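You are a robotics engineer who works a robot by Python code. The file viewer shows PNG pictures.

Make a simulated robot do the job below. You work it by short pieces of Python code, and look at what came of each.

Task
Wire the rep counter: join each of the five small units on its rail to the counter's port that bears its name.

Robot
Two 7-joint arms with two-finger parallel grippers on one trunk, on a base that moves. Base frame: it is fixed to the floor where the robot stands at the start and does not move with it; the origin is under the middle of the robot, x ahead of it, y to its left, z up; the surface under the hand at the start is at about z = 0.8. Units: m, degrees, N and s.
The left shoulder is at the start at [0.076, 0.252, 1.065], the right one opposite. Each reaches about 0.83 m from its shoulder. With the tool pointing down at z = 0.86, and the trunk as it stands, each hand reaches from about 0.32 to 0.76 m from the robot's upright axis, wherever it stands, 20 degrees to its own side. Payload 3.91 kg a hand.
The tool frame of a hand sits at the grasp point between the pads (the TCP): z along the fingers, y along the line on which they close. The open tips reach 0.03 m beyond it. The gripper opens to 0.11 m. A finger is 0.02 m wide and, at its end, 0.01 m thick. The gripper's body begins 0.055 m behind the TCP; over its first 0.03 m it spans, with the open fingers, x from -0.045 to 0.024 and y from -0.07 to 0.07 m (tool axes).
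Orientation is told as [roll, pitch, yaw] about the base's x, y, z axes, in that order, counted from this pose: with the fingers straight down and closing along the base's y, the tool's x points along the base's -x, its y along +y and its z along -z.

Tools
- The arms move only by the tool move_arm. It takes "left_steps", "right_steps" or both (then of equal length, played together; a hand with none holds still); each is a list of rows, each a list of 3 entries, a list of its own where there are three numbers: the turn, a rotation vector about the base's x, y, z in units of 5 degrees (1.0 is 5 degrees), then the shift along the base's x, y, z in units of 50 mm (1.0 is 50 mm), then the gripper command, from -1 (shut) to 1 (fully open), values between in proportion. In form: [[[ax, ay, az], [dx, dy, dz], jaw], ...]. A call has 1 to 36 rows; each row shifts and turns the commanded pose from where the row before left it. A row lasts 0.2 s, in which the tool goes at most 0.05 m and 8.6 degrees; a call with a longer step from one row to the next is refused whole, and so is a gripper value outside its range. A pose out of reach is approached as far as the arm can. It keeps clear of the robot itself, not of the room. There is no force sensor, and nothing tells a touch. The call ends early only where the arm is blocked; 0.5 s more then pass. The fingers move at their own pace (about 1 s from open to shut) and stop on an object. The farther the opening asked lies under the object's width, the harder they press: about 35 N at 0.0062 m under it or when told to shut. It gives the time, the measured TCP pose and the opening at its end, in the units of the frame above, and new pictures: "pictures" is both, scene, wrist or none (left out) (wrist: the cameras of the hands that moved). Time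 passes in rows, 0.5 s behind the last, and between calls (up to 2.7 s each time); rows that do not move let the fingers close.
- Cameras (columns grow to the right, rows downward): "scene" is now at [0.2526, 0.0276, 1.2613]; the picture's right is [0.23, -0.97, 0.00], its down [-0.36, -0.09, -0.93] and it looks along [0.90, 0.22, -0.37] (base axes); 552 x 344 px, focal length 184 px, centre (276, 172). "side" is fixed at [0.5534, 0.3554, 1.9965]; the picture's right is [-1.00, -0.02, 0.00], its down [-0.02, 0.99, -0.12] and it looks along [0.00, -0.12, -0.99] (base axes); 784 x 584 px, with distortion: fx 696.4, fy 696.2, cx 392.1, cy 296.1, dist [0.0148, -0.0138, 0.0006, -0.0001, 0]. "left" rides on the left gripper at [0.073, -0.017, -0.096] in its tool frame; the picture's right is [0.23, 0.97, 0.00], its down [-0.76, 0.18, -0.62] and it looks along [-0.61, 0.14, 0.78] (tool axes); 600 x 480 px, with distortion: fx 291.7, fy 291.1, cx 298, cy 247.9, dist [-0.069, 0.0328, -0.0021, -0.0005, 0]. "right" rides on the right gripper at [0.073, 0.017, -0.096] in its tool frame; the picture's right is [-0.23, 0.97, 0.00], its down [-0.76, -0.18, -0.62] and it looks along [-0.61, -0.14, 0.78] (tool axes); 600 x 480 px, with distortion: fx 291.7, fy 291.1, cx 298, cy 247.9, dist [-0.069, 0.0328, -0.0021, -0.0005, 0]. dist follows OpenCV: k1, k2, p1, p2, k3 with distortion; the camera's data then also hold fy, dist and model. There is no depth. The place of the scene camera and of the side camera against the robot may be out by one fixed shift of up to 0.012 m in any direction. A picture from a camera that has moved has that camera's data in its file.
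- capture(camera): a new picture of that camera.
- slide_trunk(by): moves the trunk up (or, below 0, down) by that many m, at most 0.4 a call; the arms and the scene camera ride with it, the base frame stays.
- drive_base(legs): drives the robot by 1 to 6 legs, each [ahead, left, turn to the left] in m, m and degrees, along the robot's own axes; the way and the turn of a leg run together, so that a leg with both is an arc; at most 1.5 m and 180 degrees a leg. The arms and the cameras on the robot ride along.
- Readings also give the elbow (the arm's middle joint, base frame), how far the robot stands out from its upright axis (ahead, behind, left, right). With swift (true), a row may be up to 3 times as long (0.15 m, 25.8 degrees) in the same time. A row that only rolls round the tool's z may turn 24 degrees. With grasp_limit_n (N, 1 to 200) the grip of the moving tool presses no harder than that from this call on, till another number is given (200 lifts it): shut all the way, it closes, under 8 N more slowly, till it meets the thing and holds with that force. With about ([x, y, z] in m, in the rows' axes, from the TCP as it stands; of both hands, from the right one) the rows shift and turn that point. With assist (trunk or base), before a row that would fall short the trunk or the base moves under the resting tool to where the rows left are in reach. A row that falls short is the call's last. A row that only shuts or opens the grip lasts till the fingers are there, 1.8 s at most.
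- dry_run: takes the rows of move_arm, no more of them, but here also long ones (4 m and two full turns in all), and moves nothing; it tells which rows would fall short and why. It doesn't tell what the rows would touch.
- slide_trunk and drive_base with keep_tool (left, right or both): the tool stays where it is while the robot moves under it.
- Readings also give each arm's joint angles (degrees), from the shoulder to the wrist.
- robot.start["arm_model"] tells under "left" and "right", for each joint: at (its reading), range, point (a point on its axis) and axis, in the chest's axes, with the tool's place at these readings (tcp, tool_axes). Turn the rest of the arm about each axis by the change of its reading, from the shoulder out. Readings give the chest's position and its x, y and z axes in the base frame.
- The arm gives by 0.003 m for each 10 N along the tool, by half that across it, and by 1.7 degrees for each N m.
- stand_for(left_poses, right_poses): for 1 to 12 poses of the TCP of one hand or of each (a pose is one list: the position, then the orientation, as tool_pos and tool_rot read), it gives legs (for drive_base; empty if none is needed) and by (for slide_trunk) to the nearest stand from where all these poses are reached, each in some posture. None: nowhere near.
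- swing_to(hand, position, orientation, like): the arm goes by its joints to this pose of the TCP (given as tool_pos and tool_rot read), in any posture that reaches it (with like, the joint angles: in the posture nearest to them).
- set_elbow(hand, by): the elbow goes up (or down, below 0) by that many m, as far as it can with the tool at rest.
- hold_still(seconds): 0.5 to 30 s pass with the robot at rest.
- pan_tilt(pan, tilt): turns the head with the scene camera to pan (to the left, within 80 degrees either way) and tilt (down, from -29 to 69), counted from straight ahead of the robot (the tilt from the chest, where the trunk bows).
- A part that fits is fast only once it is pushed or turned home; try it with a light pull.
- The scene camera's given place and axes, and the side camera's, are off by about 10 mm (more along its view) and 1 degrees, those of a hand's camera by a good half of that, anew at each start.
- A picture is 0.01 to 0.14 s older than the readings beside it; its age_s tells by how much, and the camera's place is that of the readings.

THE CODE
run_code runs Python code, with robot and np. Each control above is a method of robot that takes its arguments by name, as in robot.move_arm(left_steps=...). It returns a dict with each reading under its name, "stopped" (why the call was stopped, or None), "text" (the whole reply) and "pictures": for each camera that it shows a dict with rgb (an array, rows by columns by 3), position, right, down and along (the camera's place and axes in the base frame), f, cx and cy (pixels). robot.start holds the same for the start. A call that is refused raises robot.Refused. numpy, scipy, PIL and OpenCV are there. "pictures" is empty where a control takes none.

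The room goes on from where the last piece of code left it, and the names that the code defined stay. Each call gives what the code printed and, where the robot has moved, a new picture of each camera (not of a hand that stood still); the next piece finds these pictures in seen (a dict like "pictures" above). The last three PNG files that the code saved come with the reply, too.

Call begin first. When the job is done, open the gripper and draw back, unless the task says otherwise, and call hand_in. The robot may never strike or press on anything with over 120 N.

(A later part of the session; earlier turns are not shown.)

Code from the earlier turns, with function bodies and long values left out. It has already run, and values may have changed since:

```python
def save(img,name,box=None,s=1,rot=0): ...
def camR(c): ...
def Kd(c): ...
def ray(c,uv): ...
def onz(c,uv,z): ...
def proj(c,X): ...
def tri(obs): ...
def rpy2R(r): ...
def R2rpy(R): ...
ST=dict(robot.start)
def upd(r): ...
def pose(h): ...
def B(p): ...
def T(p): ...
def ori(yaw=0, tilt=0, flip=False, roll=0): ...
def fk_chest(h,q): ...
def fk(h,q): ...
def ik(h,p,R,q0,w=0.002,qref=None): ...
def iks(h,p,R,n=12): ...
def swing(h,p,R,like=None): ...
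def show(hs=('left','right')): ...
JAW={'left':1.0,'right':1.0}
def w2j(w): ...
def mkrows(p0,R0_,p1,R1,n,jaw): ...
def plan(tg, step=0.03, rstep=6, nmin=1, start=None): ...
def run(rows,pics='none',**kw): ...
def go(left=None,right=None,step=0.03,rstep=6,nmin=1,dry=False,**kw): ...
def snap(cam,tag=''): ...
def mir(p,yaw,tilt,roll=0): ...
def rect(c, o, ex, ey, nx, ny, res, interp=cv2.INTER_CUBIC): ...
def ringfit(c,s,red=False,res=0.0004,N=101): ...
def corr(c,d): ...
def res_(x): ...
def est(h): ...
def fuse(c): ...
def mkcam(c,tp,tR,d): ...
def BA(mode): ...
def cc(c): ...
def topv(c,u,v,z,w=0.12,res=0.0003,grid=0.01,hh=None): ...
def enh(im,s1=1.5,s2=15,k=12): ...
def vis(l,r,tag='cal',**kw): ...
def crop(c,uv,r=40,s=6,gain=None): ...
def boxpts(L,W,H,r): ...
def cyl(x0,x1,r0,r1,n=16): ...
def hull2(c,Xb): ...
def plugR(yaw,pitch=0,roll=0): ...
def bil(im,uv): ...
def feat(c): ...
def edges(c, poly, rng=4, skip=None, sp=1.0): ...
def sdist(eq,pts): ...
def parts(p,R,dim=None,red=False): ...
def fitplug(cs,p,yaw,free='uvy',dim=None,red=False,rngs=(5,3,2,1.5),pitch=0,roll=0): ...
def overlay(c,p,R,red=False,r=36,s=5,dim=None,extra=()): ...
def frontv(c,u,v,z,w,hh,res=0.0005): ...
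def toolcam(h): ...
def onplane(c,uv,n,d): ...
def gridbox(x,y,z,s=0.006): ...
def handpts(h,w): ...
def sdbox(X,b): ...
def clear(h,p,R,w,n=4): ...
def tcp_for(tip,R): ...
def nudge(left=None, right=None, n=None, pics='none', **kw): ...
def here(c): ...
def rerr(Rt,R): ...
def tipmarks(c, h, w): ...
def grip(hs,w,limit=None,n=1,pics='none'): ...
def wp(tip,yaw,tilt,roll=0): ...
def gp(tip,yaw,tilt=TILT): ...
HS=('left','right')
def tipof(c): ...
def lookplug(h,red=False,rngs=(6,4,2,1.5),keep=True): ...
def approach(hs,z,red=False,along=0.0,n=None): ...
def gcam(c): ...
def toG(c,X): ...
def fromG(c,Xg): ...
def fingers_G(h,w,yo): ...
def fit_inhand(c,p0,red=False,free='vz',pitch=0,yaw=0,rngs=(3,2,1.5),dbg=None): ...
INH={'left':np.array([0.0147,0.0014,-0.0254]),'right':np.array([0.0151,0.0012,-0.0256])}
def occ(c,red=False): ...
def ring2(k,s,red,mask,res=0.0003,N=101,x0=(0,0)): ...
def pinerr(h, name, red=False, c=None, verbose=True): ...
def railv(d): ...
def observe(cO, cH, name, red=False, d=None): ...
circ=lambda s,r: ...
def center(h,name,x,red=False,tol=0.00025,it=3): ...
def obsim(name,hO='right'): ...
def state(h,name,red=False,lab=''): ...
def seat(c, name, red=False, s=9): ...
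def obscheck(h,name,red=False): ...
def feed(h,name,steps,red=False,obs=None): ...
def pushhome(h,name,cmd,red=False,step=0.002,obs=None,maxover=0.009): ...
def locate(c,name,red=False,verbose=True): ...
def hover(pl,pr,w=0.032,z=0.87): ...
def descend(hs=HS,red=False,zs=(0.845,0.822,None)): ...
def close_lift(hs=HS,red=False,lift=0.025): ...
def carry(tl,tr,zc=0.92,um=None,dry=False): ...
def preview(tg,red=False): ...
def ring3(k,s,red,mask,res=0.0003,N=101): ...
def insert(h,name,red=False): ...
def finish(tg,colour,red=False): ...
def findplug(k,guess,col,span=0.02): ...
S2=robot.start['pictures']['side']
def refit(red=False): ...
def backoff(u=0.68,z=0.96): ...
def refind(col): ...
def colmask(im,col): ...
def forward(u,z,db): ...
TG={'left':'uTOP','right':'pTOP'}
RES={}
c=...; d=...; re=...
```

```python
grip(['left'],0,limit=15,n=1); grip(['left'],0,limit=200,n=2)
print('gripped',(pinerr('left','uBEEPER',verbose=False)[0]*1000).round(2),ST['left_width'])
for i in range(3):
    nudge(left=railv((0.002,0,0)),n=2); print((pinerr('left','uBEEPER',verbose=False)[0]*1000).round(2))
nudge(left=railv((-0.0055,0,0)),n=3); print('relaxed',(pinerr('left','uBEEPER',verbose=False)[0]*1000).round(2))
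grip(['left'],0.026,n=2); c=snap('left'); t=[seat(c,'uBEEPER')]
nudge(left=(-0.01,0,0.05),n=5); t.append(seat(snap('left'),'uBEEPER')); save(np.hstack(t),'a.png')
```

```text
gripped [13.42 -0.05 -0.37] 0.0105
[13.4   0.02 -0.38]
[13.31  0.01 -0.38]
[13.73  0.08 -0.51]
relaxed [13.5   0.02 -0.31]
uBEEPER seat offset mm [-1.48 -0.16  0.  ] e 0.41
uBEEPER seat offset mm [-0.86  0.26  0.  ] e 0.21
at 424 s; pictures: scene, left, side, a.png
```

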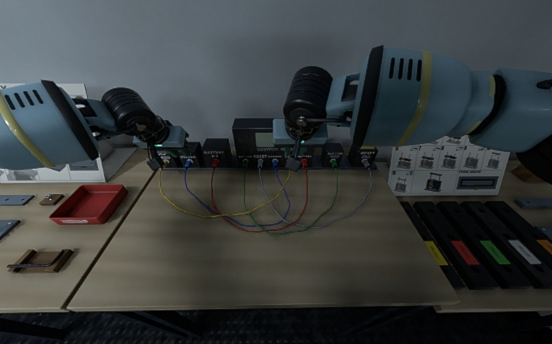

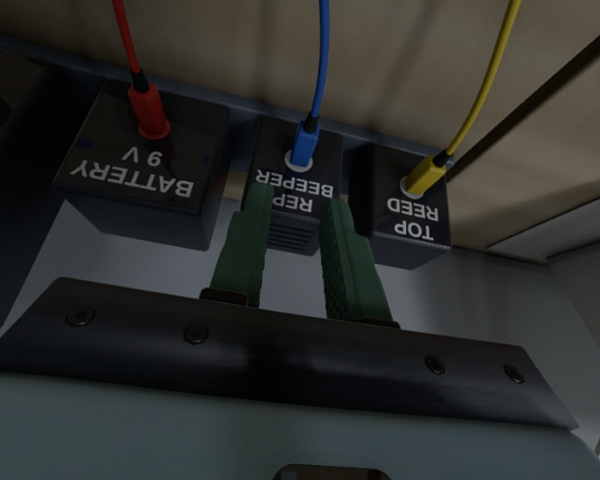

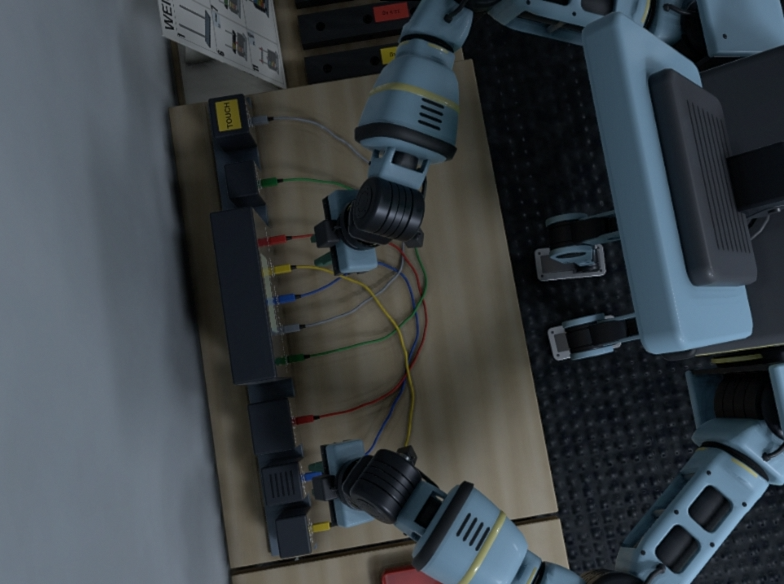

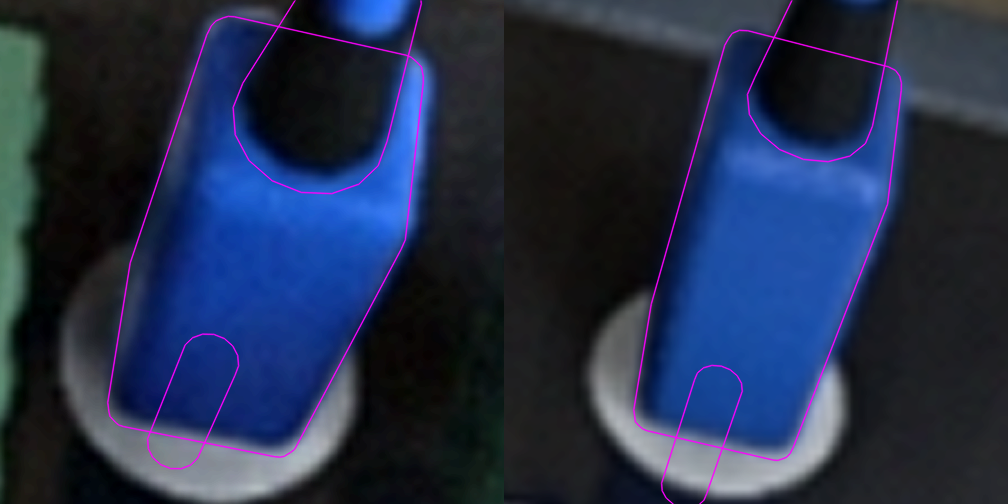

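```python
for h in HS: JAW[h]=1.0
go(left=[gp((0.70,0.37,0.97),10,25)],right=[gp((0.68,-0.02,0.97),-10,25)])
go(left=gp((0.715,0.36,0.97),85,5),right=gp((0.715,-0.13,0.97),-85,5))
a1=snap('left','final');b1=snap('right','final')
go(left=gp((0.70,0.42,1.0),60,5),right=gp((0.71,0.13,0.99),-85,5))
b2=snap('right','final')
save(np.vstack([topv(cc(a1),0.77,0.37,0.8455,0.26,0.00022,hh=0.07),topv(cc(b2),0.77,0.08,0.8455,0.26,0.00022,hh=0.07),topv(cc(b1),0.77,-0.15,0.8455,0.26,0.00022,hh=0.07)]),'a.png')
```

```text
off right [-0.5 -0.9 -2. ] [0.11 0.08 0.14]
 off left [1.8 0.4 1.2] [-0.28  0.22  0.12]
 off right [-1.2  1.4  0.9] [-0.13  0.29 -0.03]
 off left [ 1.1 -7.9 -3.4] [ 0.12 -0.41  2.67]
 off right [  0.2 -49.7  -2.5] [-0.29 -0.13  0.01]
at 431 s; pictures: scene, right, left, side, a.png
```

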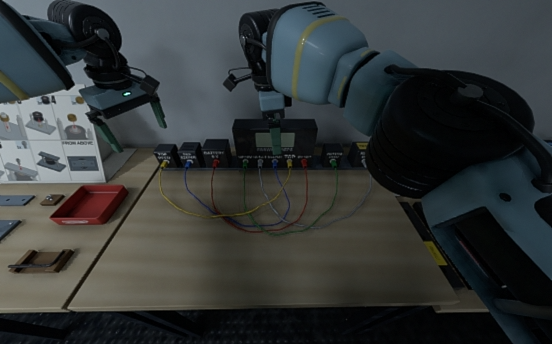

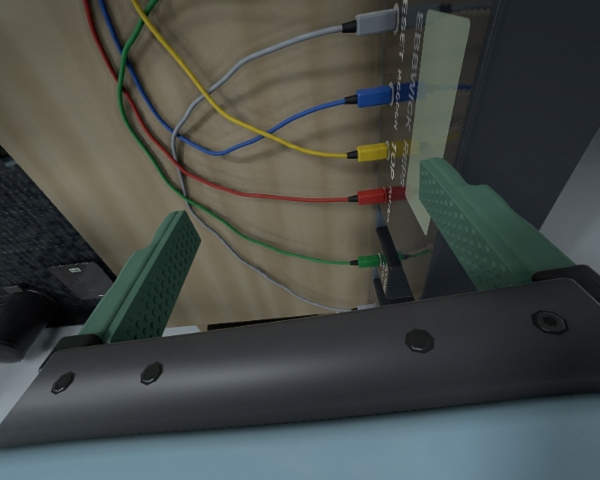

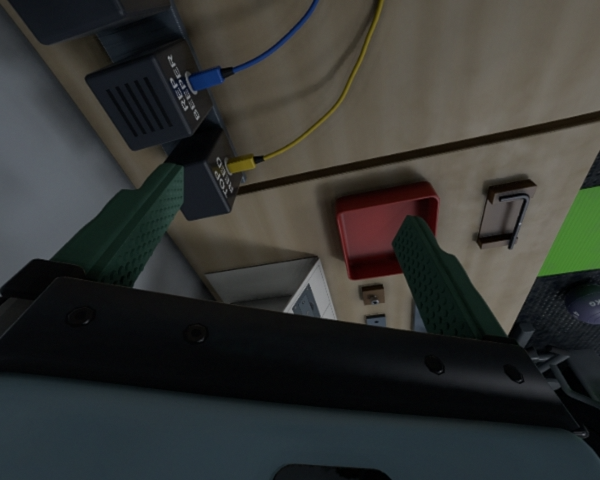

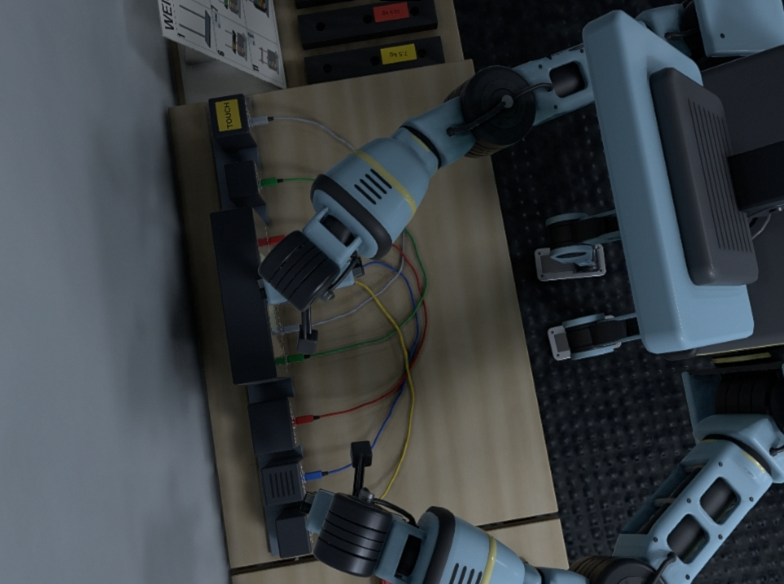

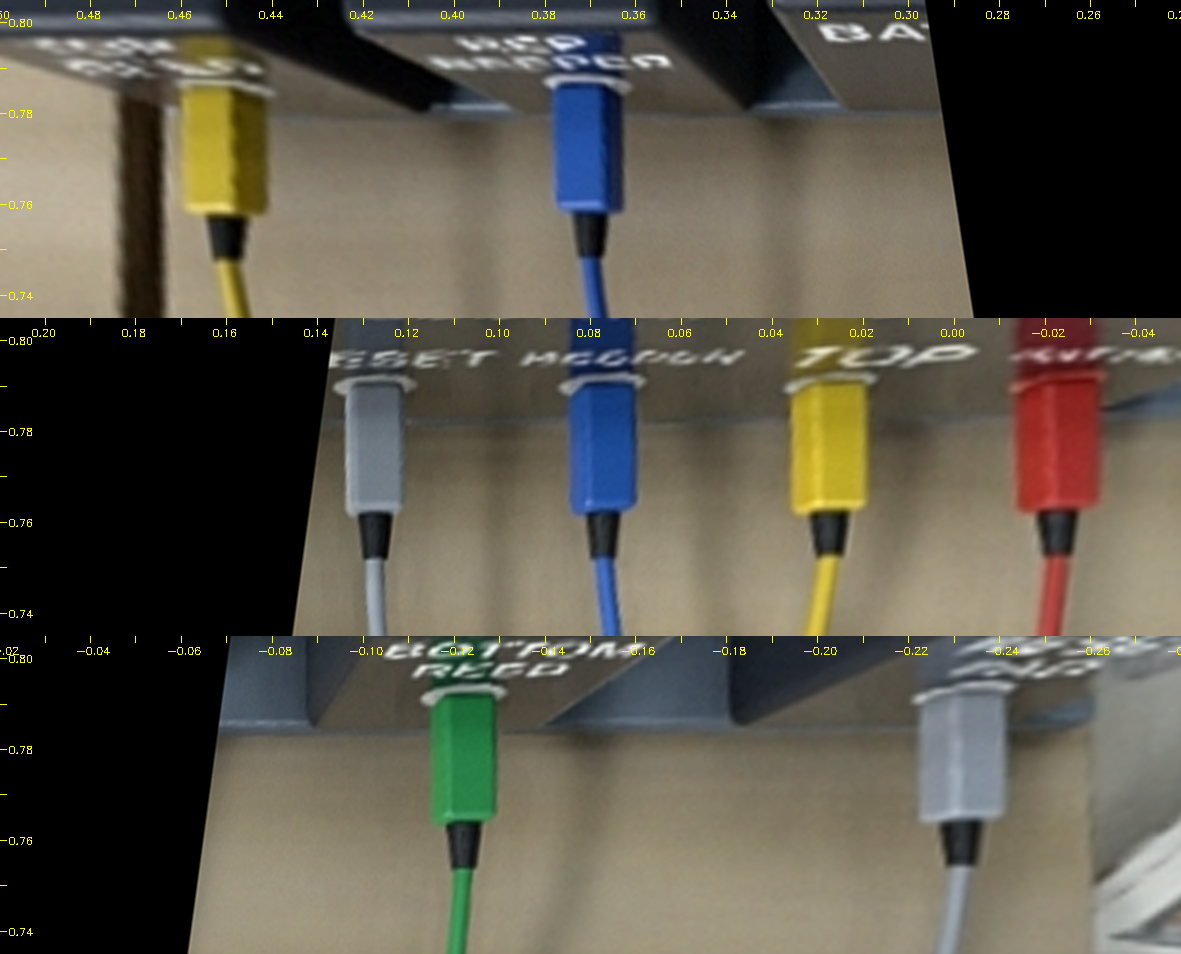

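```python
go(right=[gp((0.66,-0.08,1.0),-60,10),gp((0.55,-0.2,1.05),-10,20)])
go(left=gp((0.69,0.245,0.99),80,3))
a2=snap('left','final')
save(topv(cc(a2),0.77,0.25,0.8455,0.26,0.00022,hh=0.07),'a.png')
go(left=[gp((0.64,0.34,1.02),50,10),gp((0.55,0.38,1.05),10,20)])
upd(robot.hold_still(seconds=3)); show()
s=snap('scene');save(s['rgb'],'b.png',(130,95,410,255),4)
s=snap('side');save(np.hstack([S2['rgb'][40:584,150:480],s['rgb'][40:584,150:480]]),'c.png',s=1.6)
```

```text
off right [-1.2  1.8 -1.4] [ 0.24  0.26 -0.23]
 off left [-1.7  1.8  0.4] [-0.08  0.12  0.11]
 off left [ 1.1 -1.2 -1.1] [ 0.11 -0.08 -0.27]
left T [0.5426 0.3768 1.0742] rpy [ -0.2 -20.1   9.9] w 0.1097 q [154.7, 58.2, -94.0, 118.2, -82.4, 95.9, -110.5] elb [0.3186 0.6167 1.1743]
right T [ 0.5397 -0.1965  1.0746] rpy [  0.1 -19.6 -10.3] w 0.1102 q [154.3, 60.0, -93.7, 117.4, -82.4, 96.4, -113.2] elb [ 0.3028 -0.4276  1.1685]
at 442 s; pictures: scene, right, left, side, a.png, b.png, c.png
```

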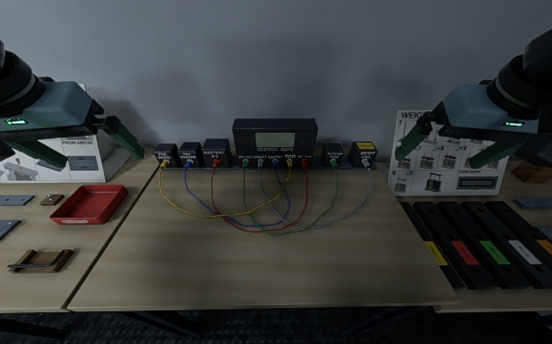

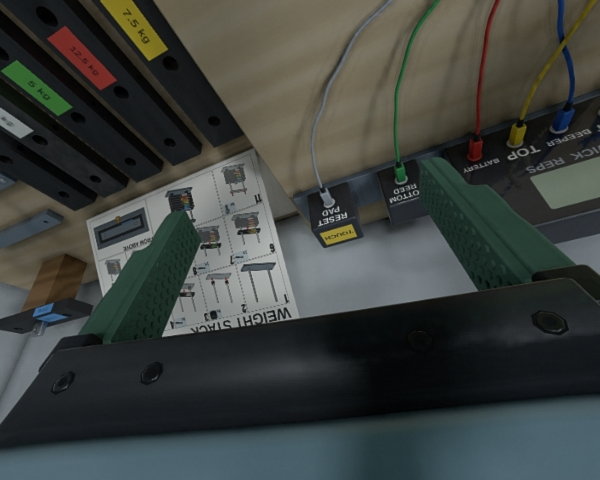

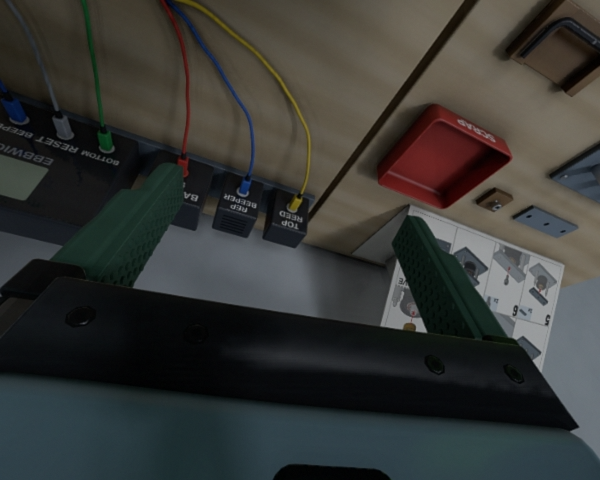

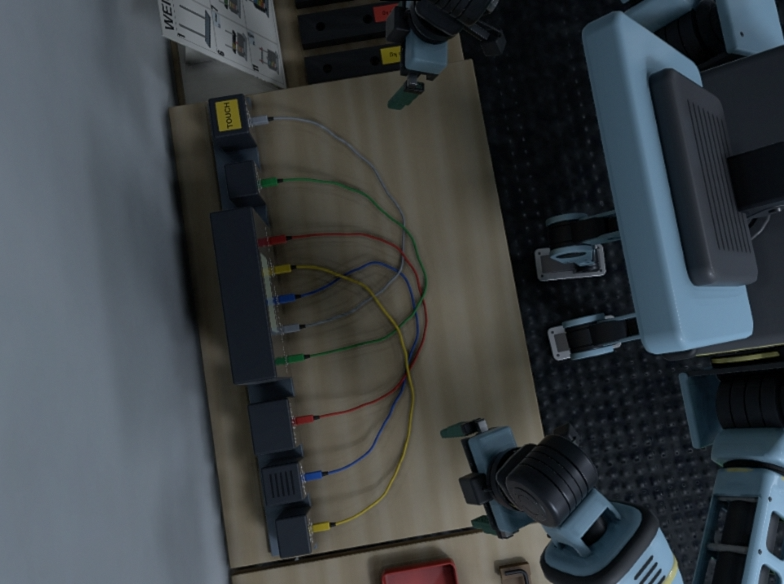

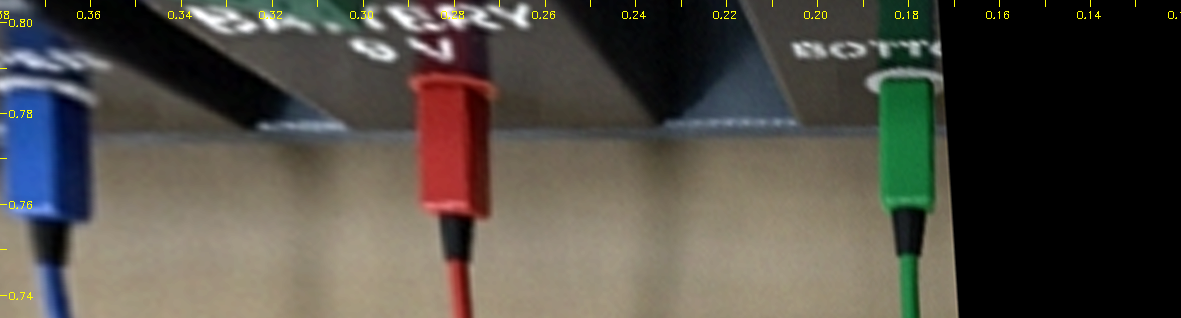

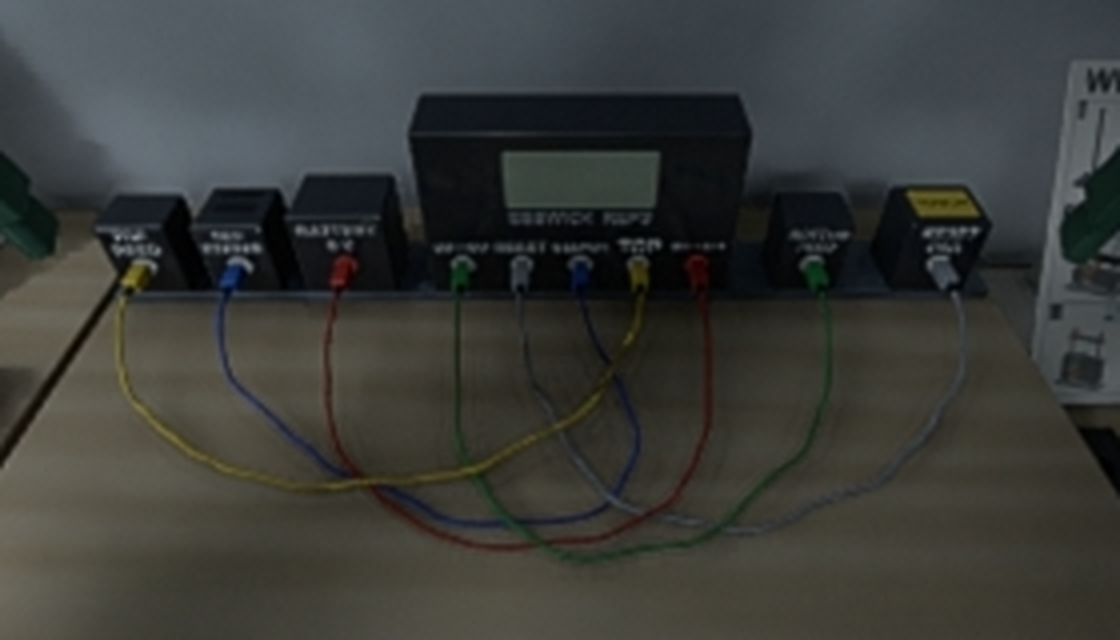

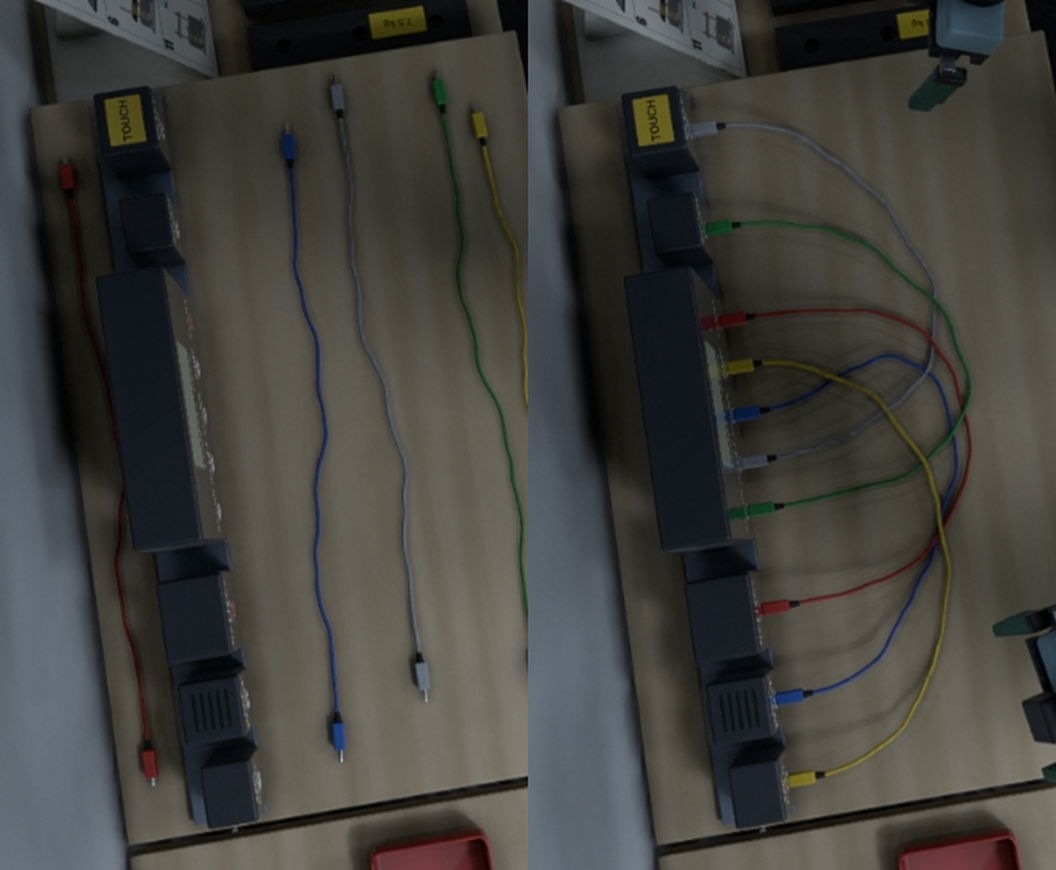

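Request:
hand_in()

```text
Handed in.
```

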